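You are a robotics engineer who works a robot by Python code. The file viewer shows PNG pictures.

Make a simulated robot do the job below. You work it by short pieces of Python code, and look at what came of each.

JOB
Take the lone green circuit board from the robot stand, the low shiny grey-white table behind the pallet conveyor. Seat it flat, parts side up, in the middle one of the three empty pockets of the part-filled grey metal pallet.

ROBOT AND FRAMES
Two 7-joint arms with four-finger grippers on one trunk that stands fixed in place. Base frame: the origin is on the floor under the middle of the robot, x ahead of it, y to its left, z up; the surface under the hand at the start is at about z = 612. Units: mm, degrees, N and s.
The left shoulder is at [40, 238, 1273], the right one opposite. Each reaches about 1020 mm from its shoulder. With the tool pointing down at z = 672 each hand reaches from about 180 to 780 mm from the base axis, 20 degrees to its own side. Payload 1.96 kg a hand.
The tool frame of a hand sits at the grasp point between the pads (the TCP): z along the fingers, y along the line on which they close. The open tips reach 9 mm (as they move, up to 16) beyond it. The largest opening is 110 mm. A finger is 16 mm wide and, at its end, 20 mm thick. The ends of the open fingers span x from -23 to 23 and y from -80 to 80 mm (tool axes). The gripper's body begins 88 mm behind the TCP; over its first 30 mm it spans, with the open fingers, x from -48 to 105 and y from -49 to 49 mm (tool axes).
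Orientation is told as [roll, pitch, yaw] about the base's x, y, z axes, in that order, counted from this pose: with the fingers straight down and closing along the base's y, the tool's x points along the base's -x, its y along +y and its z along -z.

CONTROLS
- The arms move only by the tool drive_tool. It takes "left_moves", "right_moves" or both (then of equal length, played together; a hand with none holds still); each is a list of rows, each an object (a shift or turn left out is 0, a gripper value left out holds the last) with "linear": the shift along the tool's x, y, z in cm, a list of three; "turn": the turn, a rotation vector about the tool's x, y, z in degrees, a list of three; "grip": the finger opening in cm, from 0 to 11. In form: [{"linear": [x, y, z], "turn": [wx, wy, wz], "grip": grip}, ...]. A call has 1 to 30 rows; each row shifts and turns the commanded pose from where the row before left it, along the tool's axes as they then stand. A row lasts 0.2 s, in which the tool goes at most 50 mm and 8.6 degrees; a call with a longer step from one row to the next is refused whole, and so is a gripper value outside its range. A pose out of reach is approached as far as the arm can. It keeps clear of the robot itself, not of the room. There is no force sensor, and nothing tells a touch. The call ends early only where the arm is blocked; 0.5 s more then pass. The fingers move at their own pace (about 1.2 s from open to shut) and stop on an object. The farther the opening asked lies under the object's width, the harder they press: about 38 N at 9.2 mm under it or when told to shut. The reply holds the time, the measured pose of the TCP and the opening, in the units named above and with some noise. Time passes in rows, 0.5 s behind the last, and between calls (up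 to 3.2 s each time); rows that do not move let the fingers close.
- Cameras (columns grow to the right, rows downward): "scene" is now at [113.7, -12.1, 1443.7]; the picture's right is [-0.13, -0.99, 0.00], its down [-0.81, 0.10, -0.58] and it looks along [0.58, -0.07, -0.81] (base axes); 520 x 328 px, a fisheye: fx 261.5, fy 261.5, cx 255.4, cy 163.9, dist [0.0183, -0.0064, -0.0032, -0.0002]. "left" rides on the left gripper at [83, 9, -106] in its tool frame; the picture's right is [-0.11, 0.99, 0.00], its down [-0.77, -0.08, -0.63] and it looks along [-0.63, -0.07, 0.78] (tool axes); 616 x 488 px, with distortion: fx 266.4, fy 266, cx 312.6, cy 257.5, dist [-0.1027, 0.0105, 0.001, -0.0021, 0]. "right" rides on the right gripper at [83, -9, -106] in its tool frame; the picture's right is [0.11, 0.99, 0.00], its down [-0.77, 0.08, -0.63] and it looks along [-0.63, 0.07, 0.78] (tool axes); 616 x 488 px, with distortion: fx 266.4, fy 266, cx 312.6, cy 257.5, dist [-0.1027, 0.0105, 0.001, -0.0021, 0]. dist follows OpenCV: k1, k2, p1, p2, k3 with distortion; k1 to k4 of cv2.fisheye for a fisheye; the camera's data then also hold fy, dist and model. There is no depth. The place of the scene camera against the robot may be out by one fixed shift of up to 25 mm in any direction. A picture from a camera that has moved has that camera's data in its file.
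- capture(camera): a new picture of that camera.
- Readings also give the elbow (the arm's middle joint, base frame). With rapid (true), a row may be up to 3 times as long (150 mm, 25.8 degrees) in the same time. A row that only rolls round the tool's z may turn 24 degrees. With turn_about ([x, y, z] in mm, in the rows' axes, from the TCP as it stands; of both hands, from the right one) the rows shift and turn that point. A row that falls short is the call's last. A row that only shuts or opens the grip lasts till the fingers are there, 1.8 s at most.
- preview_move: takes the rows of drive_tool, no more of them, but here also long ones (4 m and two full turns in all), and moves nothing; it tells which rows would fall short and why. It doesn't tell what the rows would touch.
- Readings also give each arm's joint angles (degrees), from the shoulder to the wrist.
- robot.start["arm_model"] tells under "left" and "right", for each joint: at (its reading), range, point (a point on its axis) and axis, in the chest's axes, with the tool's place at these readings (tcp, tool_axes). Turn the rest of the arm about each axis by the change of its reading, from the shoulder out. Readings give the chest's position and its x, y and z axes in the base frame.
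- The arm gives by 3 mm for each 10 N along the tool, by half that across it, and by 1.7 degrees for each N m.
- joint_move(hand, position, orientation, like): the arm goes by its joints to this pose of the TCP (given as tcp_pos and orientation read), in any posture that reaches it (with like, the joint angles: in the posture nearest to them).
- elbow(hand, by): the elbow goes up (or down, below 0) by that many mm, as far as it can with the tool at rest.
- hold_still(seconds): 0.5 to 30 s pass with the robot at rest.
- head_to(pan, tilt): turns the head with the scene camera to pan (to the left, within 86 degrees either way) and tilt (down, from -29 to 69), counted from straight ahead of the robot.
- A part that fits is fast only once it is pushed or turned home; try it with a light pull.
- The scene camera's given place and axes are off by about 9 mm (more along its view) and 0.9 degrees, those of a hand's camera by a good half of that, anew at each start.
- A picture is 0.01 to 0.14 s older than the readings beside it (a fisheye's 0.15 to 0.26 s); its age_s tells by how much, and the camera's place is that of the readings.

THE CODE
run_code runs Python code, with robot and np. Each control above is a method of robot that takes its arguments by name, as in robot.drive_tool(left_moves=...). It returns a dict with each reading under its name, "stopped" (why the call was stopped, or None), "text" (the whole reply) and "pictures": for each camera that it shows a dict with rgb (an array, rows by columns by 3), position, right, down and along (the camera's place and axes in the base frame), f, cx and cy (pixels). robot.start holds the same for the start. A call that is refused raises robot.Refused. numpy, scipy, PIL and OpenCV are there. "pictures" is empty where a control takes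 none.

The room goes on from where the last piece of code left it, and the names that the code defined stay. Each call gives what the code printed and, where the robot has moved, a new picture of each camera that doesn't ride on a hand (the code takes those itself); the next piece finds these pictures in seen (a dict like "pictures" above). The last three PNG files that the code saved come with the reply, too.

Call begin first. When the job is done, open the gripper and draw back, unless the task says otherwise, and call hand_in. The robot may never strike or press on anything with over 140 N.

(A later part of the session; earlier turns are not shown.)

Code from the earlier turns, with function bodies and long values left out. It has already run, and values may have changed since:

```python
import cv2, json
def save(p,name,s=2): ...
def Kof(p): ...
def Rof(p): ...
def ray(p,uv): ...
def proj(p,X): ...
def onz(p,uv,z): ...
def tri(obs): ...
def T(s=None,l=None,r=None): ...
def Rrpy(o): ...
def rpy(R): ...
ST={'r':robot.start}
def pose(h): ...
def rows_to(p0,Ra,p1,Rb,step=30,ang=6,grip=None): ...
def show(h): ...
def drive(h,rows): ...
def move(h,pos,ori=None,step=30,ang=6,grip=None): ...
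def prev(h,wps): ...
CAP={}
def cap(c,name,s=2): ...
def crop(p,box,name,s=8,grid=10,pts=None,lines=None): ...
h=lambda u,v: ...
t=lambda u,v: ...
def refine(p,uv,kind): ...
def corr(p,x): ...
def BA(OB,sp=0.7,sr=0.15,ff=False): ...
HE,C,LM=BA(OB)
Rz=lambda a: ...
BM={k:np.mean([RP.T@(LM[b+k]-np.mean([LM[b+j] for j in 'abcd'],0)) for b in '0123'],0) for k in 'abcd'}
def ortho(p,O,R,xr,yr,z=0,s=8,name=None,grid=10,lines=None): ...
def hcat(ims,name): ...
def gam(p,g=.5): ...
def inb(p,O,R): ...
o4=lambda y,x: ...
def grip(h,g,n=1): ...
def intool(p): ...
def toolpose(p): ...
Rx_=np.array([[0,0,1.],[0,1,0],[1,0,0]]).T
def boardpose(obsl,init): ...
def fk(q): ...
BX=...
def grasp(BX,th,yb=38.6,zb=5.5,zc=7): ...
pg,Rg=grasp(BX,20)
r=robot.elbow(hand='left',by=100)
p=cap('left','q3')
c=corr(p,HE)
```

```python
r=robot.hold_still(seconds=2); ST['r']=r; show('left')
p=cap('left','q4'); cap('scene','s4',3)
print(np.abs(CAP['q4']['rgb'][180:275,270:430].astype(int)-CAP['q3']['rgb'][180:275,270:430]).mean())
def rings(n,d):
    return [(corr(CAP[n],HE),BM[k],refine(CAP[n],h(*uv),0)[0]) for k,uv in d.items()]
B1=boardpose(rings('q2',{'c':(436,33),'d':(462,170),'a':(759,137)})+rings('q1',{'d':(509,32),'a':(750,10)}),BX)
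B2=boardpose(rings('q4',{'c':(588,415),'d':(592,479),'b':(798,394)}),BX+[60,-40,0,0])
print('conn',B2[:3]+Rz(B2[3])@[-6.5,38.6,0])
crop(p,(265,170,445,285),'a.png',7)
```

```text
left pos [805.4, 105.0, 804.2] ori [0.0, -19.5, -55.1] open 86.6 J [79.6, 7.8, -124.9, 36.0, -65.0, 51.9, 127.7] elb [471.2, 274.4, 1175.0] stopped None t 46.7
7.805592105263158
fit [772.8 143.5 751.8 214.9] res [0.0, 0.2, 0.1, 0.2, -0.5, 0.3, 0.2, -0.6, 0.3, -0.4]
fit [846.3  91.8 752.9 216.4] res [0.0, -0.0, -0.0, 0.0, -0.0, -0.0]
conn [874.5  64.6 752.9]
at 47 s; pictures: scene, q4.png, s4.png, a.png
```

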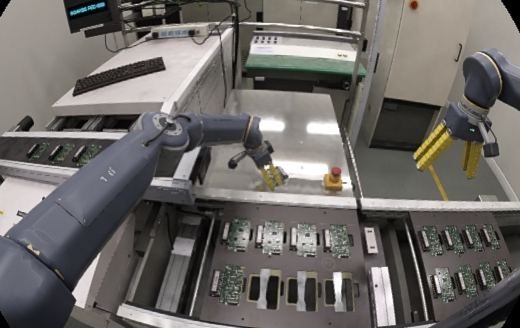

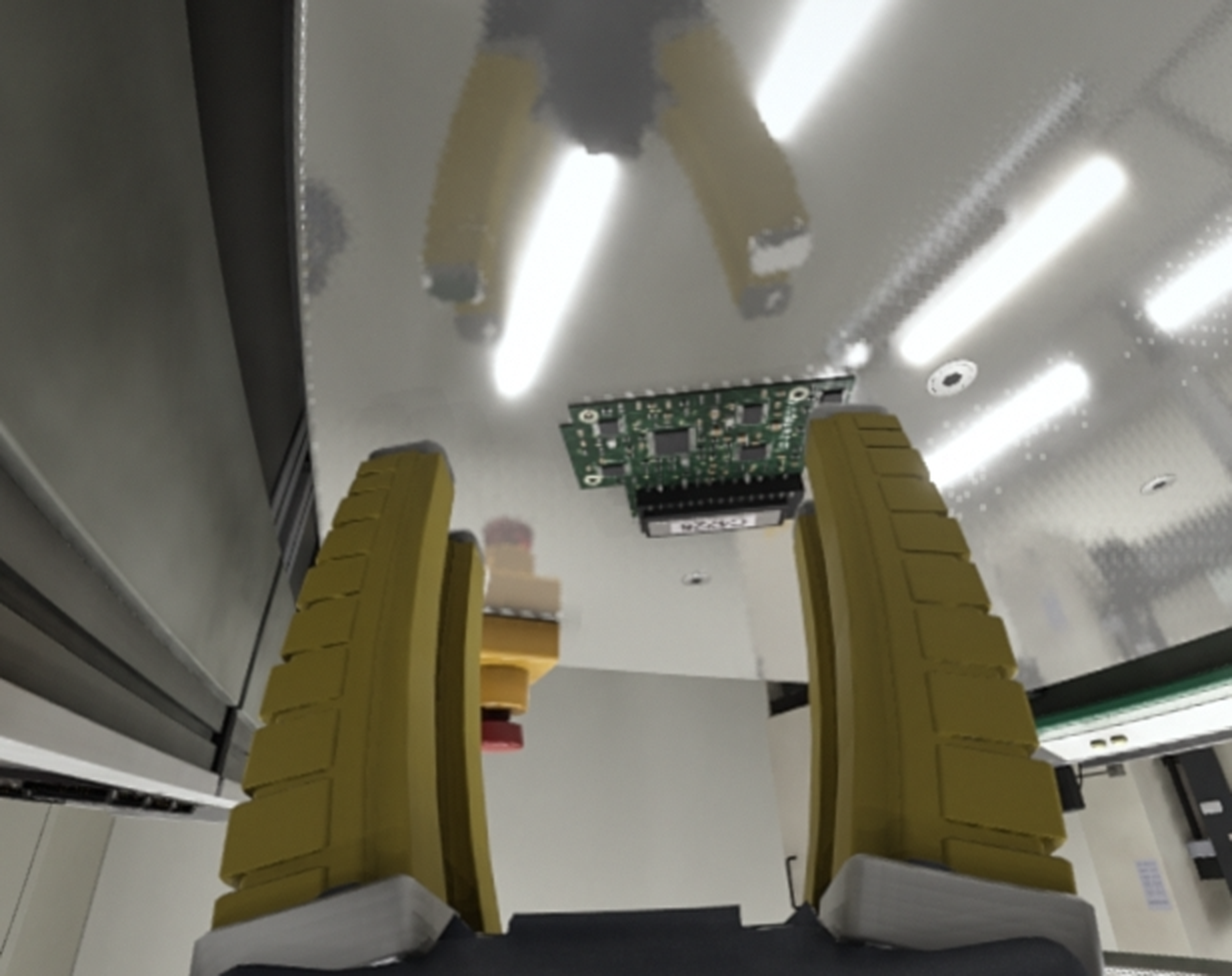

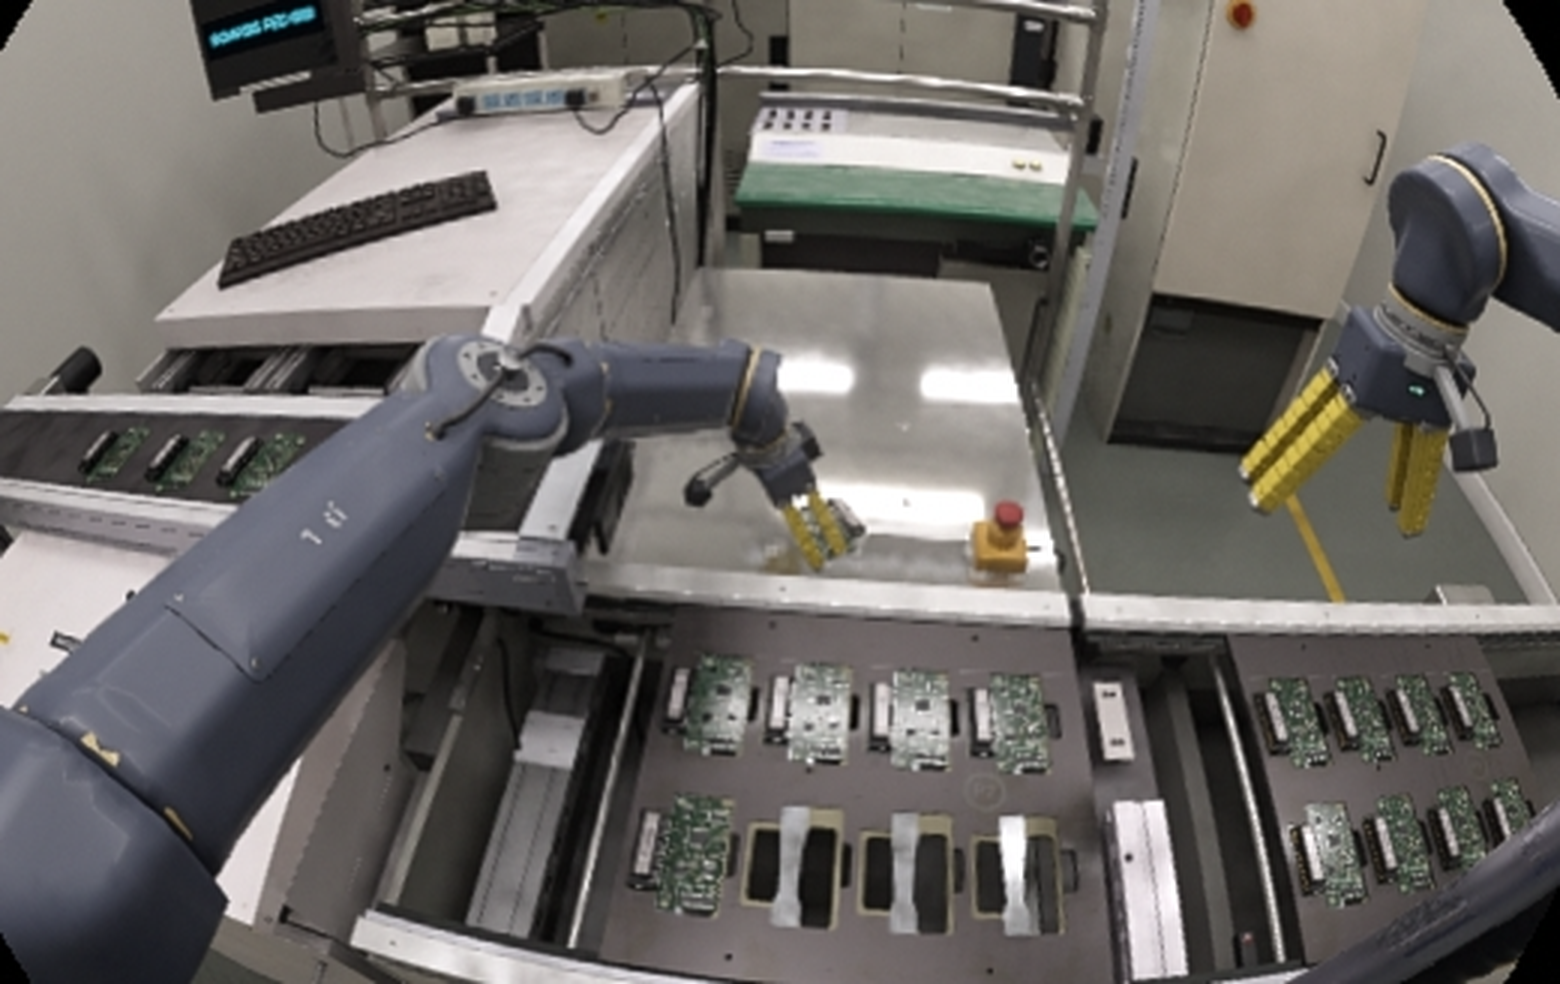

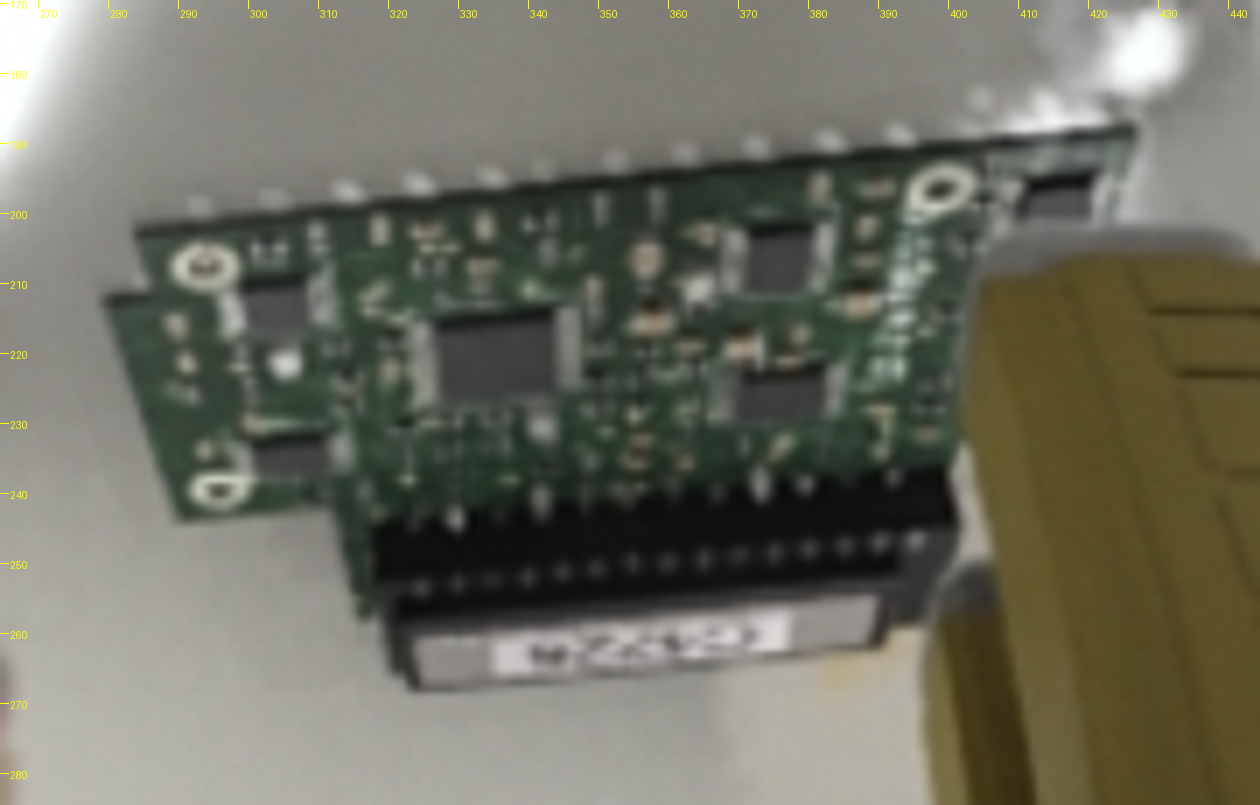

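```python
def patch(c,O,R,ctr,half,s=8):
    g=np.arange(-half,half+1e-6,1/s); Y,X=np.meshgrid(g,g)
    Pw=O+(np.stack([X,Y,0*X],-1).reshape(-1,3)+ctr)@R.T
    uv=proj(c,Pw).reshape(X.shape+(2,)).astype(np.float32)
    return cv2.remap(c['rgb'][...,0].astype(np.float32),uv[...,0],uv[...,1],cv2.INTER_CUBIC)
g_=np.arange(-3.75,3.75+1e-6,1/8); rr=np.hypot(*np.meshgrid(g_,g_)); TPL=cv2.GaussianBlur(((rr<3.2)&(rr>1.4)).astype(np.float32),(0,0),3)
def findring(c,O,R,ctr,search=4):
    a=patch(c,O,R,ctr,3.75+search); m=cv2.matchTemplate(a,TPL,cv2.TM_CCOEFF_NORMED)
    i,j=np.unravel_index(m.argmax(),m.shape); sc=m[i,j]; di=dj=0
    if 0<i<m.shape[0]-1 and 0<j<m.shape[1]-1:
        di=.5*(m[i-1,j]-m[i+1,j])/(m[i-1,j]-2*sc+m[i+1,j]); dj=.5*(m[i,j-1]-m[i,j+1])/(m[i,j-1]-2*sc+m[i,j+1])
    else: sc=0
    d=np.array([(i+di)/8-search,(j+dj)/8-search,0])
    return proj(c,O+R@(ctr+d)),sc,d
def track(c,B,search=6,thr=.7):
    o=[]
    for k in 'abcd':
        uv,sc,d=findring(c,B[:3],Rz(B[3]),BM[k],search)
        if sc>thr: o.append((c,BM[k],uv))
        print(k,round(float(sc),2),end='; ')
    return boardpose(o,B)
def rel(h,d,step=10,R=None):
    R=pose(h)[1] if R is None else R
    r=drive(h,rows_to(np.zeros(3),R,np.array(d,float),R,step)); show(h); return r
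rel('left',[0,0,50],20)
grip('left',0); p=cap('left','q5')
B2=track(corr(p,HE),B2)
ortho(intool(p),np.array([23.,0,0]),Rx_,(-40,30),(-40,40),s=10,name='a.png',grid=5)
def lean(th,ph):
    th,ph=np.radians([th,ph]); z=np.array([np.sin(th)*np.cos(ph),np.sin(th)*np.sin(ph),-np.cos(th)]); x=np.array([-np.sin(ph),np.cos(ph),0]); return np.c_[x,np.cross(z,x),z]
for th in [33,35,37]:
    R=lean(th,-13); cp=B2[:3]+Rz(B2[3])@[5,38.6,13.5]; pt=cp-R@[15,-18,13]
    print(th,pt,np.linalg.norm(pt-228*R[:,2]-[40,238,1273])); prev('left',[(pt+[-20,0,60],R),(pt-[0,0,3],R)])
print('stand edge',onz(C['l1'],[(270,137),(326,126),(400,113)],750))
print('rail edge',onz(C['l1'],[h(545,215),h(887,172),h(300,287)],863))
```

```text
left pos [807.5, 105.0, 855.3] ori [0.3, -19.7, -55.0] open 86.6 J [85.7, 10.5, -126.4, 44.8, -66.4, 51.5, 133.3] elb [475.9, 294.4, 1220.6] stopped None t 47.7
left pos [807.5, 104.7, 855.3] ori [0.3, -19.7, -55.0] open 0.1 J [85.7, 10.5, -126.3, 44.7, -66.3, 51.6, 133.2] elb [476.5, 291.1, 1221.4] stopped None t 49.0
a 0.93; b 0.88; c 0.83; d 0.79; fit [846.6  90.8 752.2 216.5] res [0.0, 0.0, -0.0, -0.1, 0.1, 0.1, -0.1, -0.0]
33 [870.   40.4 786.4] 786.6143878724969
every row is in reach
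35 [869.3  40.6 786.6] 781.4245506663827
every row is in reach
37 [868.6  40.7 786.9] 776.5291911204378
every row is in reach
stand edge [[718.6  80.4 750. ]
 [710.5 169.6 750. ]
 [699.4 283.9 750. ]]
rail edge [[659.2 107.7 863. ]
 [650.2 297.1 863. ]
 [679.4 -48.1 863. ]]
at 49 s; pictures: scene, q5.png, a.png
```

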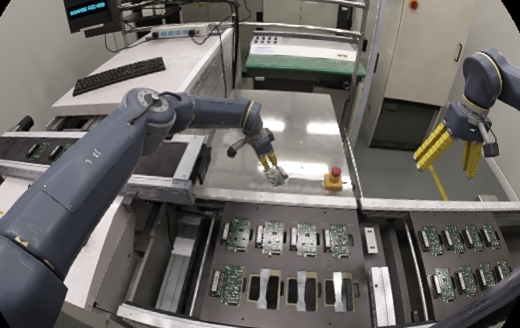

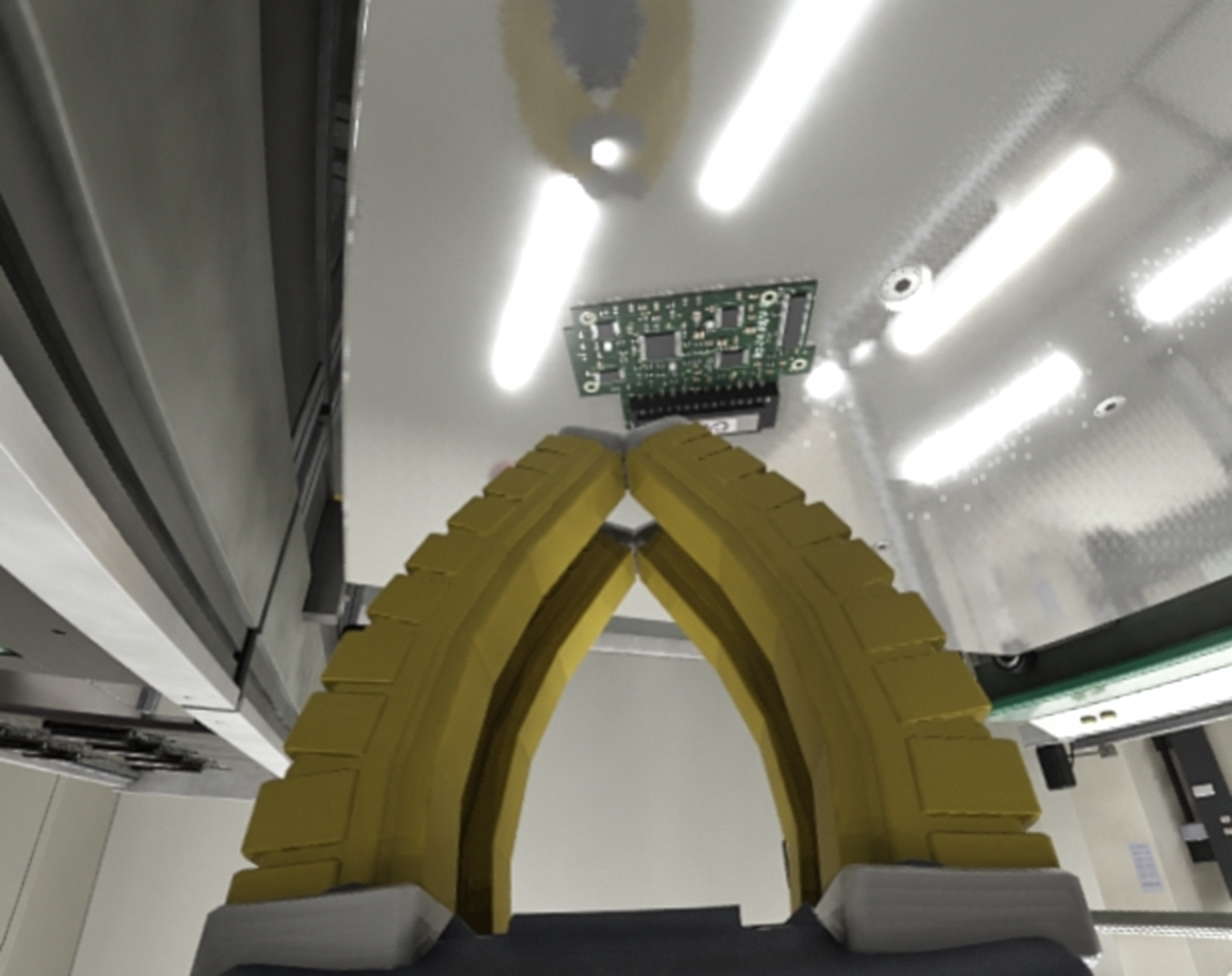

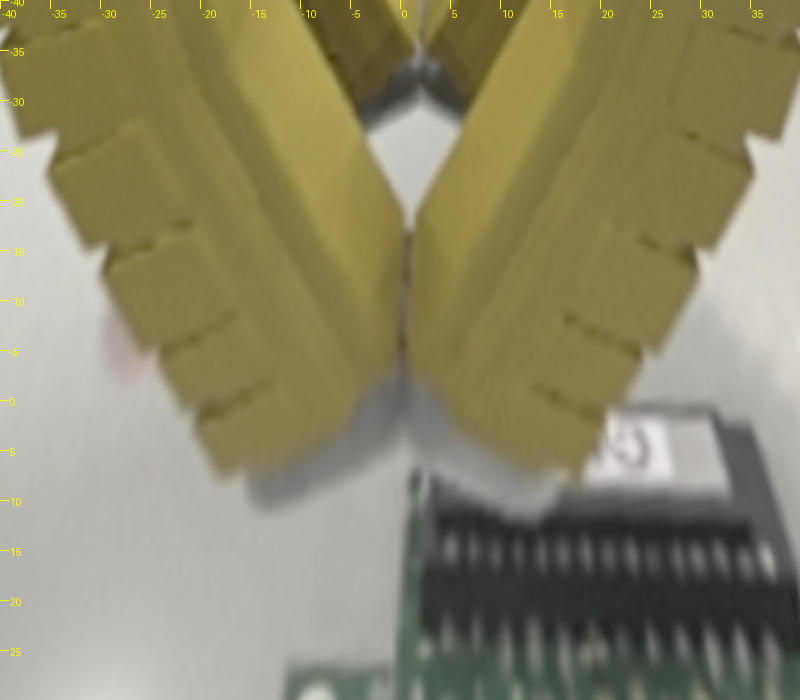

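```python
RD=lean(36,-13); TIP=np.array([15,-15.5,11.5])
cp=B2[:3]+Rz(B2[3])@[5,38.6,13.7]; pt=cp-RD@TIP
move('left',pt+[-15,10,70],RD,step=20)
move('left',pt+[0,0,20],RD,step=15)
print(fk(ST['r']['left_joint angles'])[2])
def look(n,B,tip=None,search=6):
    p=cap('left',n); c=corr(p,HE); B=track(c,B,search); t_,R=toolpose(p)
    if tip is not None: print('tip in board frame',Rz(B[3]).T@(t_+R@tip-B[:3]),'tcp',t_,'rpy',rpy(R))
    return B
B2=look('q6',B2,TIP); cap('scene','s4',3);
```

```text
left pos [851.8, 51.6, 852.6] ori [36.1, -0.2, -103.1] open 0.1 J [83.7, 6.5, -124.2, 52.0, -115.1, 35.9, 135.2] elb [477.7, 261.3, 1207.3] stopped None t 51.5
left pos [867.5, 41.5, 806.0] ori [35.7, 0.1, -103.0] open 0.1 J [75.5, 0.4, -119.9, 34.0, -105.6, 34.4, 119.0] elb [463.1, 214.8, 1147.5] stopped None t 52.8
[[  40.   161.1 1273. ]
 [  40.   238.3 1273. ]
 [ 168.6  239.2 1239.8]
 [ 464.5  212.7 1146.2]
 [ 566.5  183.9 1102.3]
 [ 738.5   72.1  990.6]
 [ 769.8   65.1  945.9]]
a 0.79; b 0.83; c 0.95; d 0.92; fit [845.8  91.7 752.6 216.6] res [-0.0, 0.1, 0.0, -0.1, 0.0, 0.1, -0.0, -0.1]
tip in board frame [ 4.6 39.1 35.4] tcp [867.7  41.6 806.3] rpy [  35.7    0.1 -103. ]
at 53 s; pictures: scene, q6.png, s4.png
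```

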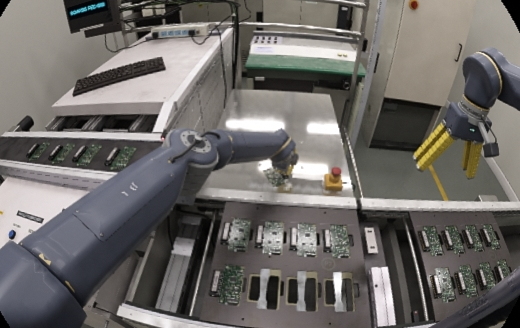

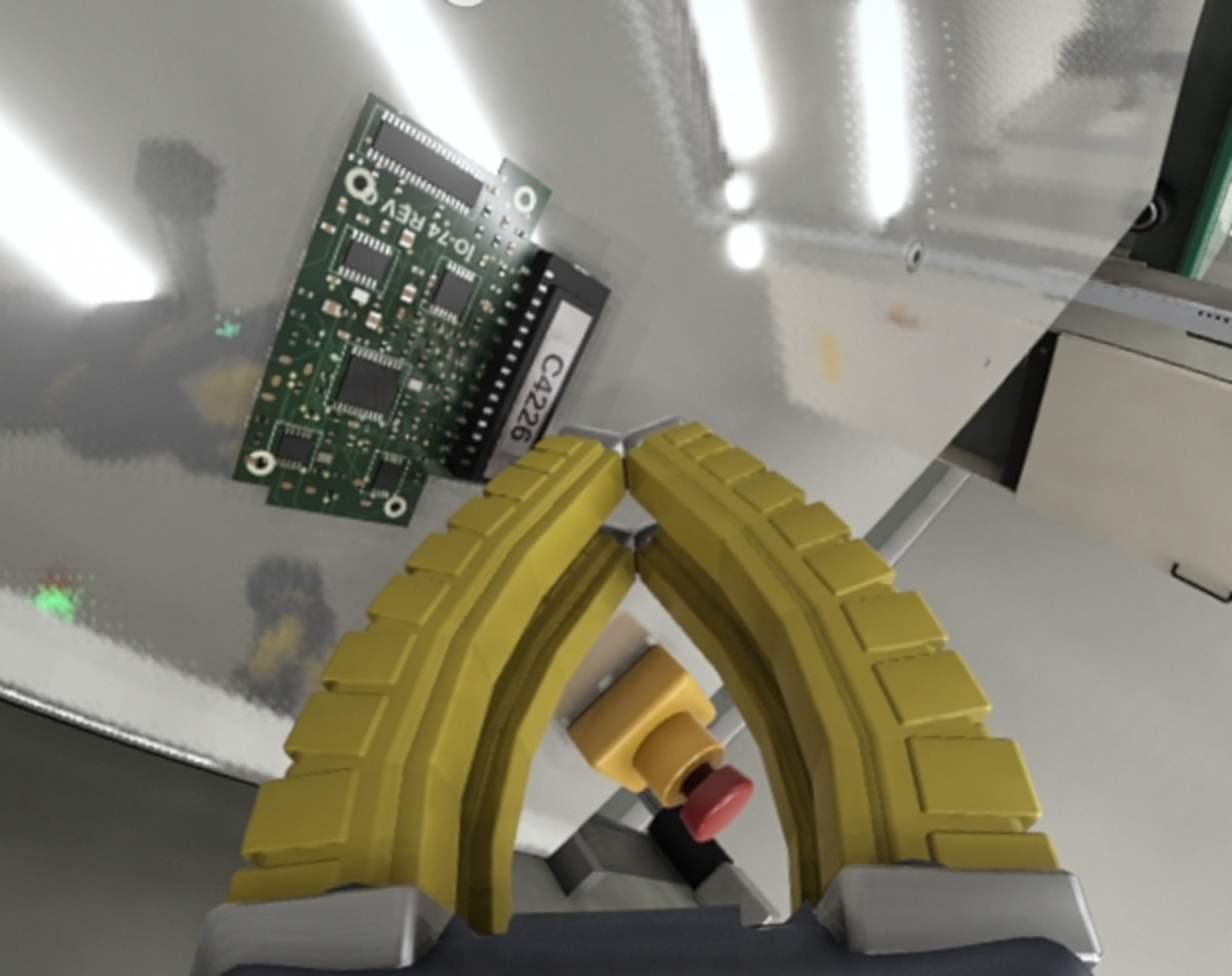

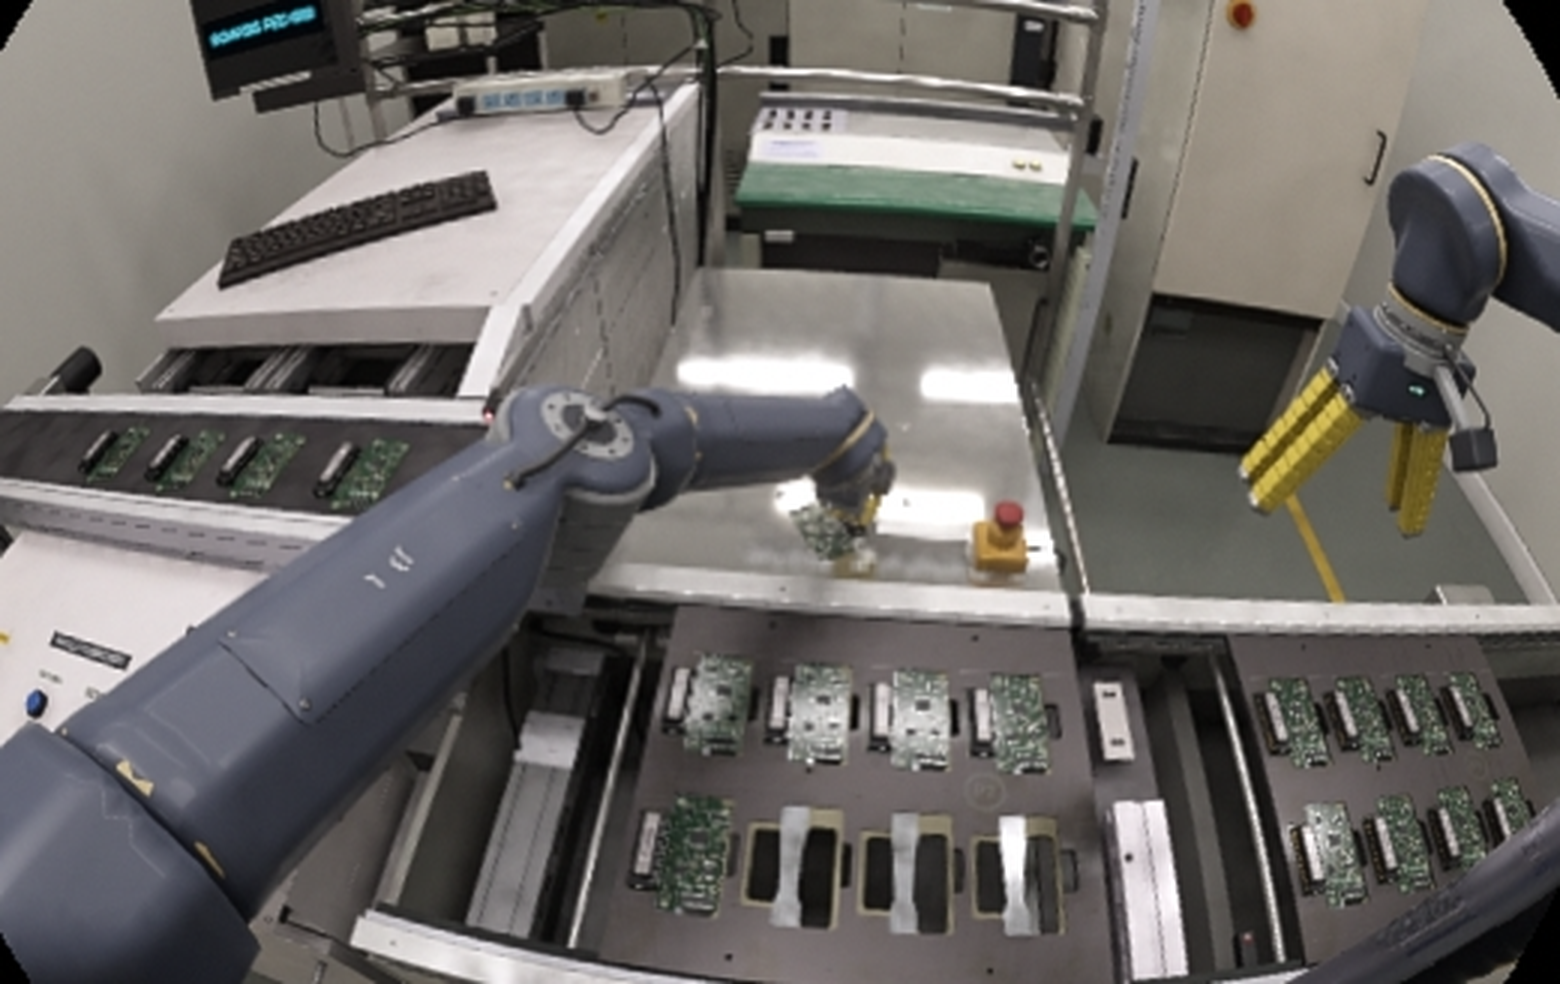

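```python
rel('left',[0,0,-16],6,RD); B2=look('q7',B2,TIP)
for i in range(4):
    rel('left',[0,0,-1.5],6,RD); B2=look('q8',B2,TIP)
```

```text
left pos [866.8, 41.7, 789.1] ori [35.7, 0.1, -103.0] open 0.1 J [73.2, -1.1, -118.6, 29.7, -104.0, 33.6, 115.5] elb [457.2, 200.9, 1129.2] stopped None t 54.0
a 0.91; b 0.82; c 0.95; d 0.88; fit [846.5  92.  752.1 216.7] res [-0.1, 0.1, 0.0, -0.1, 0.0, 0.1, -0.0, -0.0]
tip in board frame [ 5.6 39.3 19. ] tcp [867.9  41.2 789.5] rpy [  35.8    0.1 -102.8]
left pos [868.0, 41.9, 789.0] ori [35.8, 0.1, -103.0] open 0.1 J [73.0, -1.2, -118.4, 29.3, -103.8, 33.5, 115.0] elb [458.6, 199.1, 1126.8] stopped None t 54.5
a 0.91; b 0.82; c 0.95; d 0.77; fit [847.3  91.4 752.  216.7] res [-0.1, 0.1, 0.1, -0.1, 0.0, 0.1, -0.0, 0.0]
tip in board frame [ 5.1 39.1 18.1] tcp [868.9  41.1 788.5] rpy [  35.9    0.1 -102.9]
left pos [869.0, 41.1, 786.3] ori [35.7, 0.1, -103.0] open 0.1 J [72.6, -1.4, -118.2, 28.6, -103.4, 33.4, 114.3] elb [456.1, 200.1, 1123.5] stopped None t 54.9
a 0.92; b 0.82; c 0.94; d 0.64; fit [846.3  91.7 751.3 216.6] res [-0.1, 0.1, 0.0, -0.1, 0.0, 0.1]
tip in board frame [ 5.2 39.  15.8] tcp [867.7  41.2 785.5] rpy [  35.7    0.1 -102.9]
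left pos [867.2, 41.9, 785.3] ori [35.7, 0.1, -103.0] open 0.1 J [72.5, -1.5, -118.1, 28.3, -103.3, 33.4, 114.1] elb [456.1, 196.8, 1127.5] stopped None t 55.3
a 0.92; b 0.82; c 0.94; d 0.59; fit [845.8  91.  752.  216.6] res [-0.1, 0.1, 0.0, -0.1, 0.0, 0.1]
tip in board frame [ 5.2 39.  14.8] tcp [867.2  40.6 785.2] rpy [  35.8    0.  -102.9]
left pos [868.0, 41.9, 783.7] ori [35.8, 0.1, -103.0] open 0.1 J [72.1, -1.7, -117.8, 27.6, -103.0, 33.3, 113.4] elb [454.9, 195.8, 1123.2] stopped None t 55.8
a 0.92; b 0.83; c 0.95; d 0.49; fit [847.6  91.1 751.3 216.6] res [-0.1, 0.1, 0.0, -0.1, 0.0, 0.1]
tip in board frame [ 4.9 38.9 13.2] tcp [869.2  40.9 782.8] rpy [  35.8    0.2 -102.9]
at 56 s; pictures: scene, q7.png, q8.png
```

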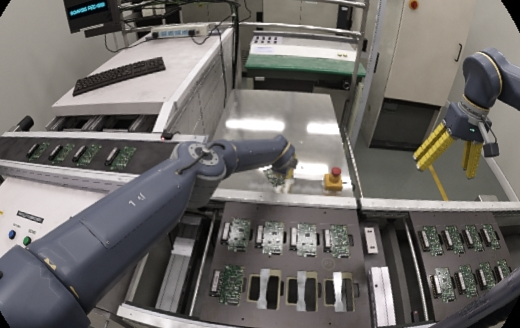

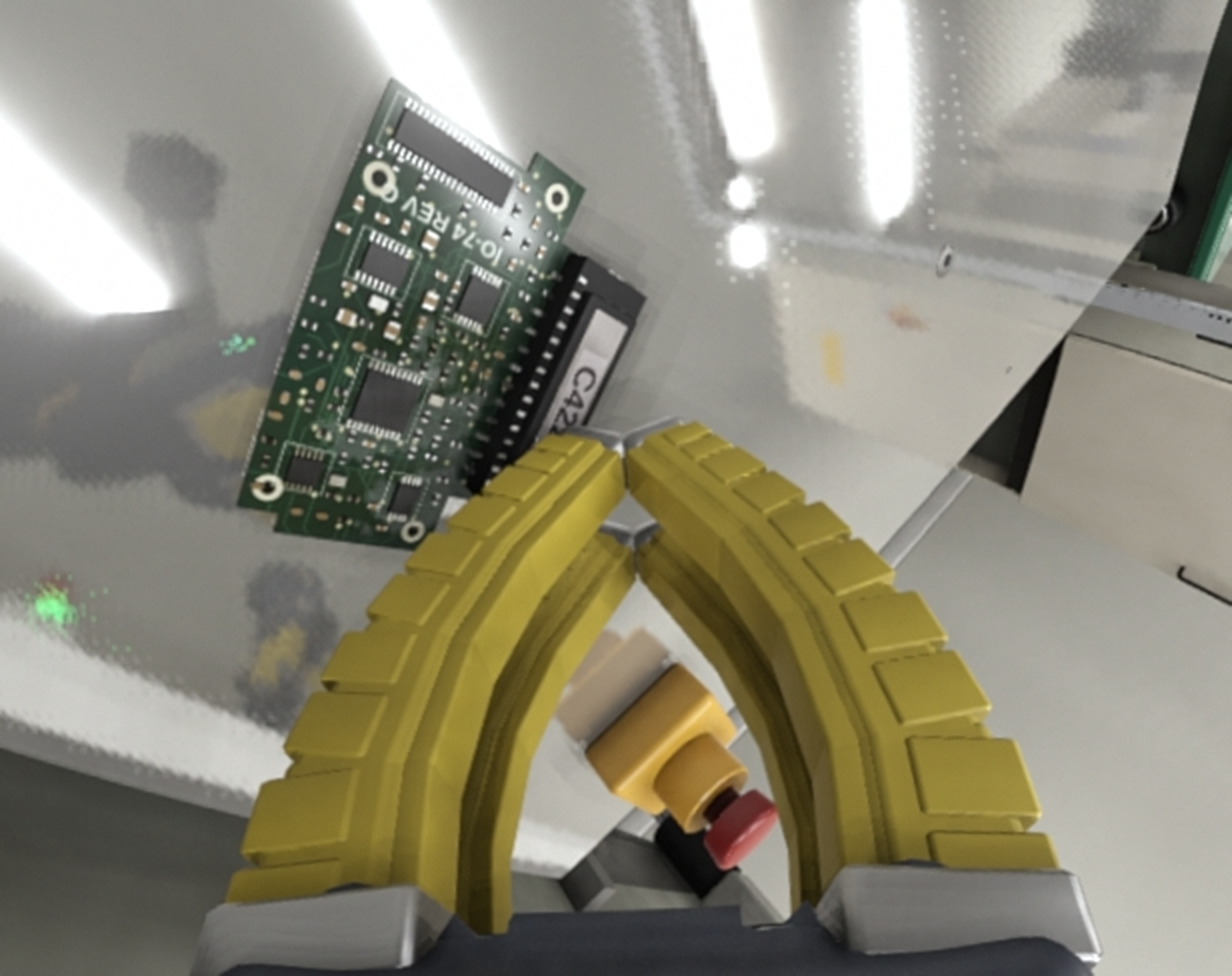

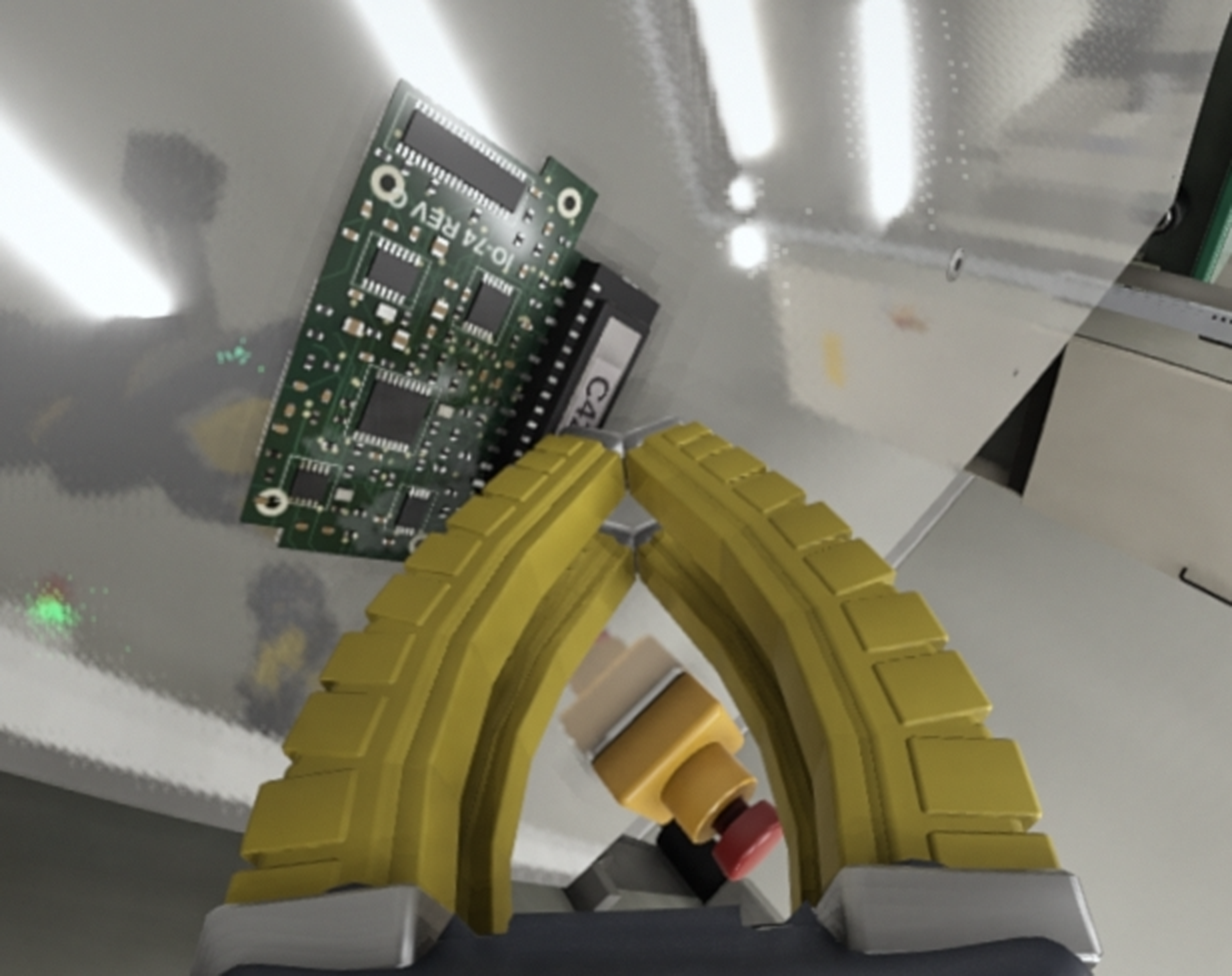

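```python
rel('left',[0,0,-1.5],6,RD); B2=look('q8',B2,TIP)
DD=np.array([-0.92,0.39,0])
rel('left',DD*6,3,RD); B2=look('q9',B2+np.r_[DD*3,0],TIP)
```

```text
left pos [868.2, 40.7, 783.7] ori [35.8, 0.2, -103.0] open 0.1 J [72.1, -1.9, -117.8, 27.3, -103.0, 33.3, 113.2] elb [454.1, 192.5, 1123.0] stopped None t 56.4
a 0.91; b 0.83; c 0.94; d 0.45; fit [846.6  91.1 752.2 216.5] res [-0.1, 0.1, 0.1, -0.1, 0.0, 0.1]
tip in board frame [ 5.  38.8 12.9] tcp [868.   40.9 783.4] rpy [  35.8    0.3 -103. ]
left pos [861.7, 43.1, 783.3] ori [35.9, 0.2, -103.2] open 0.1 J [73.2, -0.3, -119.7, 32.0, -106.2, 32.6, 119.2] elb [458.9, 206.6, 1129.6] stopped None t 57.1
a 0.92; b 0.83; c 0.94; d 0.47; fit [840.3  91.6 751.1 216.4] res [-0.1, 0.1, 0.1, -0.1, 0.0, 0.1]
tip in board frame [ 5.  38.7 13. ] tcp [861.4  41.5 782.4] rpy [  36.     0.2 -103.1]
at 57 s; pictures: scene, q8.png, q9.png
```

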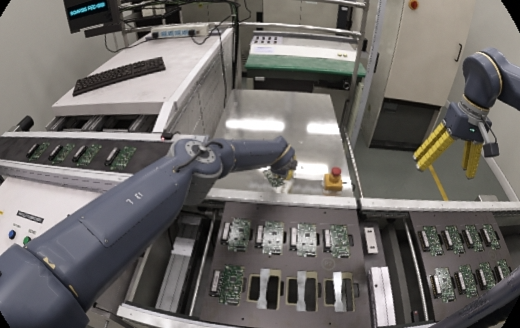

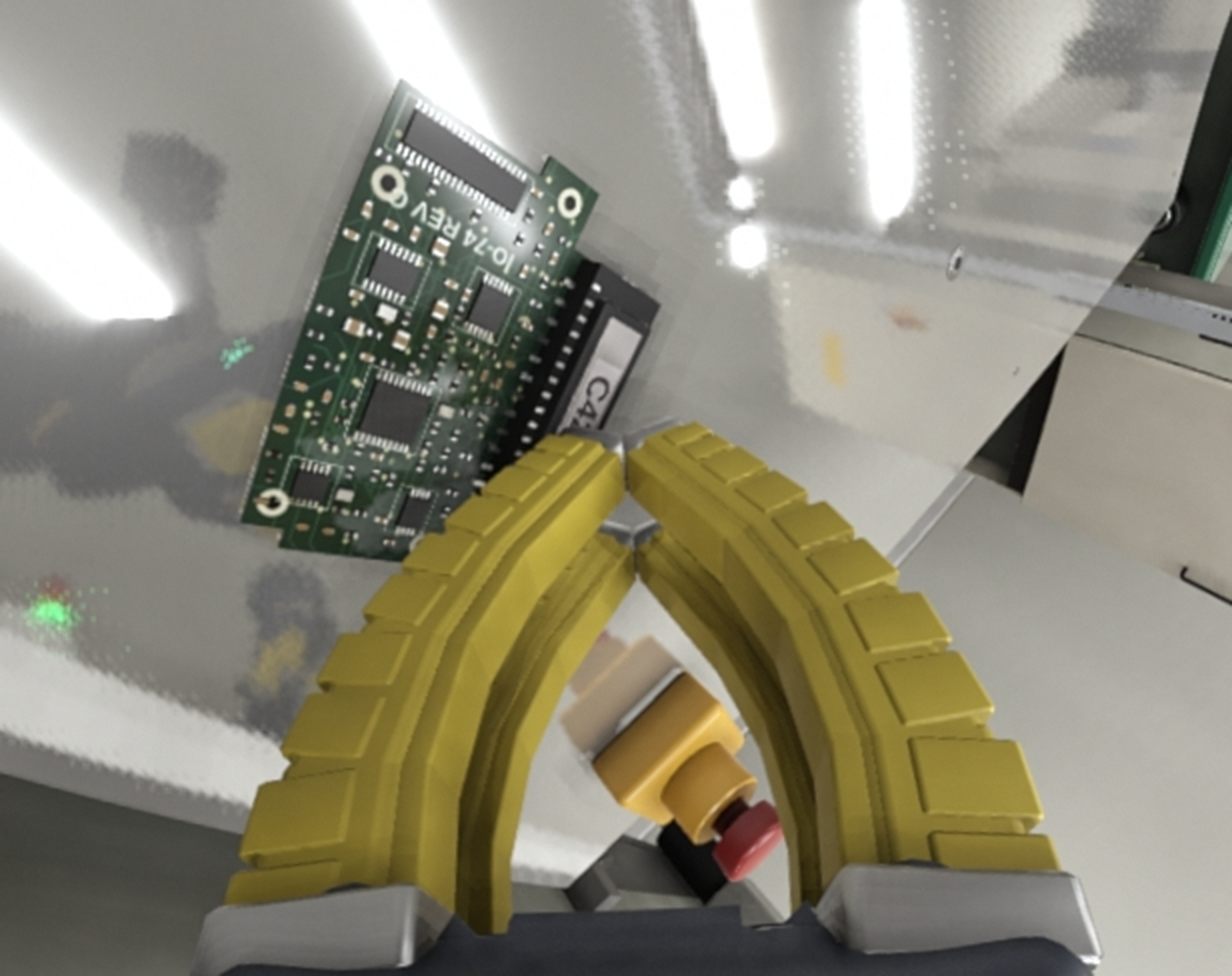

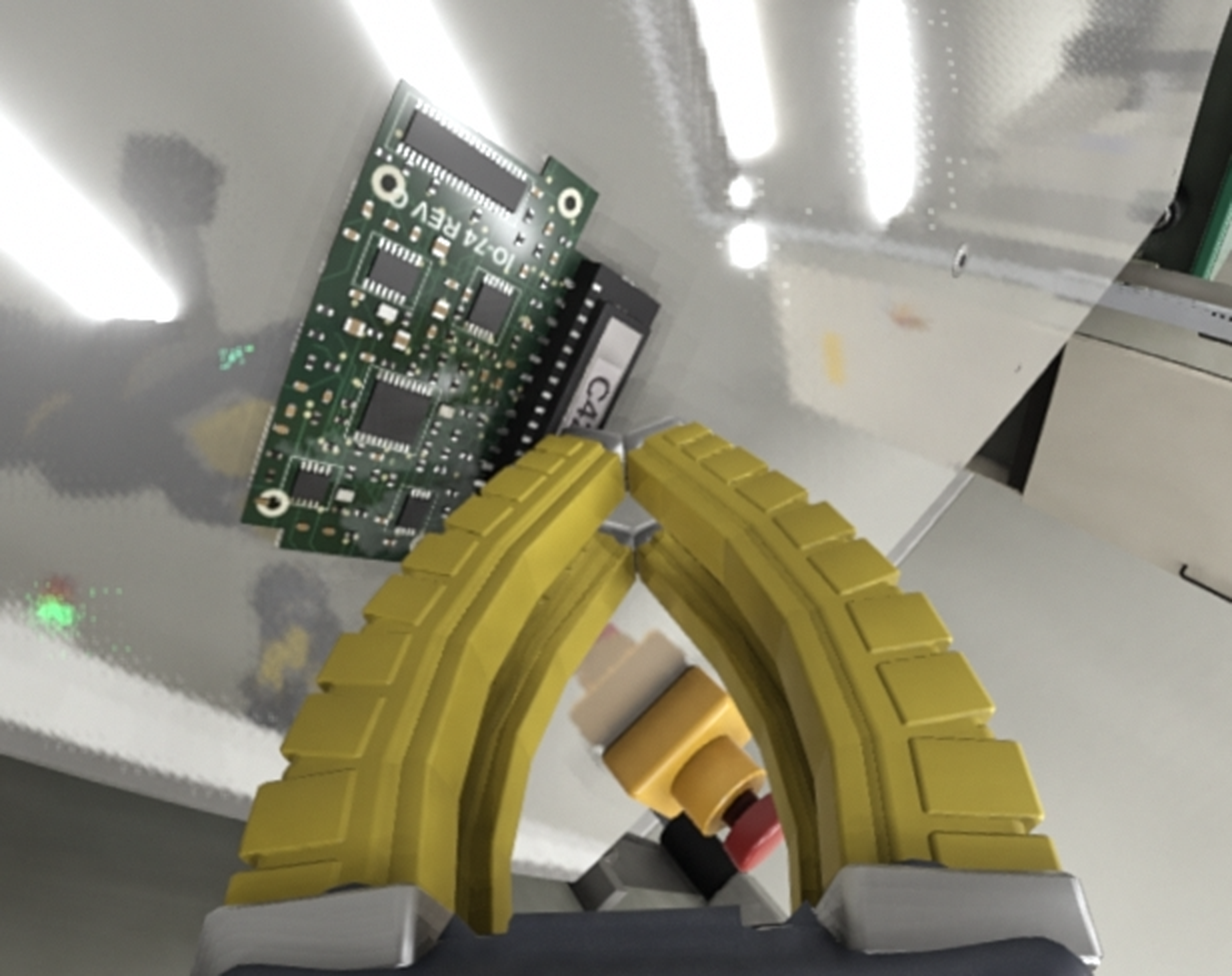

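```python
DD=np.array([-0.94,0.34,0])
for i in range(3):
    rel('left',DD*15,4,RD); B2=look('q9',B2+np.r_[DD*15,0],TIP,8)
cap('scene','s4',3);
```

```text
left pos [847.8, 48.0, 783.4] ori [35.9, 0.2, -103.1] open 0.1 J [75.5, 2.7, -122.9, 40.7, -113.1, 32.1, 130.5] elb [464.8, 231.1, 1143.5] stopped None t 58.2
a 0.92; b 0.83; c 0.95; d 0.49; fit [826.9  97.1 750.6 216.5] res [-0.1, 0.1, 0.1, -0.1, 0.0, 0.1]
tip in board frame [ 5.  38.8 13.1] tcp [848.2  47.  782.1] rpy [  35.9    0.2 -103. ]
left pos [834.9, 52.2, 783.4] ori [35.7, 0.2, -103.0] open 0.1 J [76.3, 5.6, -121.8, 47.6, -121.8, 33.9, 137.8] elb [466.9, 254.5, 1151.1] stopped None t 59.4
a 0.9; b 0.82; c 0.94; d 0.51; fit [813.7 103.4 751.8 216.5] res [-0.1, 0.1, 0.1, -0.1, 0.0, 0.1]
tip in board frame [ 5.  38.8 13.2] tcp [835.1  53.2 783.3] rpy [  35.9    0.2 -103. ]
left pos [819.7, 56.9, 783.8] ori [35.7, 0.1, -103.0] open 0.1 J [76.7, 8.1, -120.5, 53.3, -128.9, 36.0, 142.9] elb [463.7, 273.4, 1154.5] stopped None t 60.5
a 0.9; b 0.82; c 0.93; d 0.51; fit [797.1 107.2 753.  216.6] res [-0.1, 0.1, 0.0, -0.1, 0.0, 0.0]
tip in board frame [ 5.  38.8 13.1] tcp [818.6  57.1 784.4] rpy [  35.8    0.2 -102.9]
at 61 s; pictures: scene, q9.png, s4.png
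```

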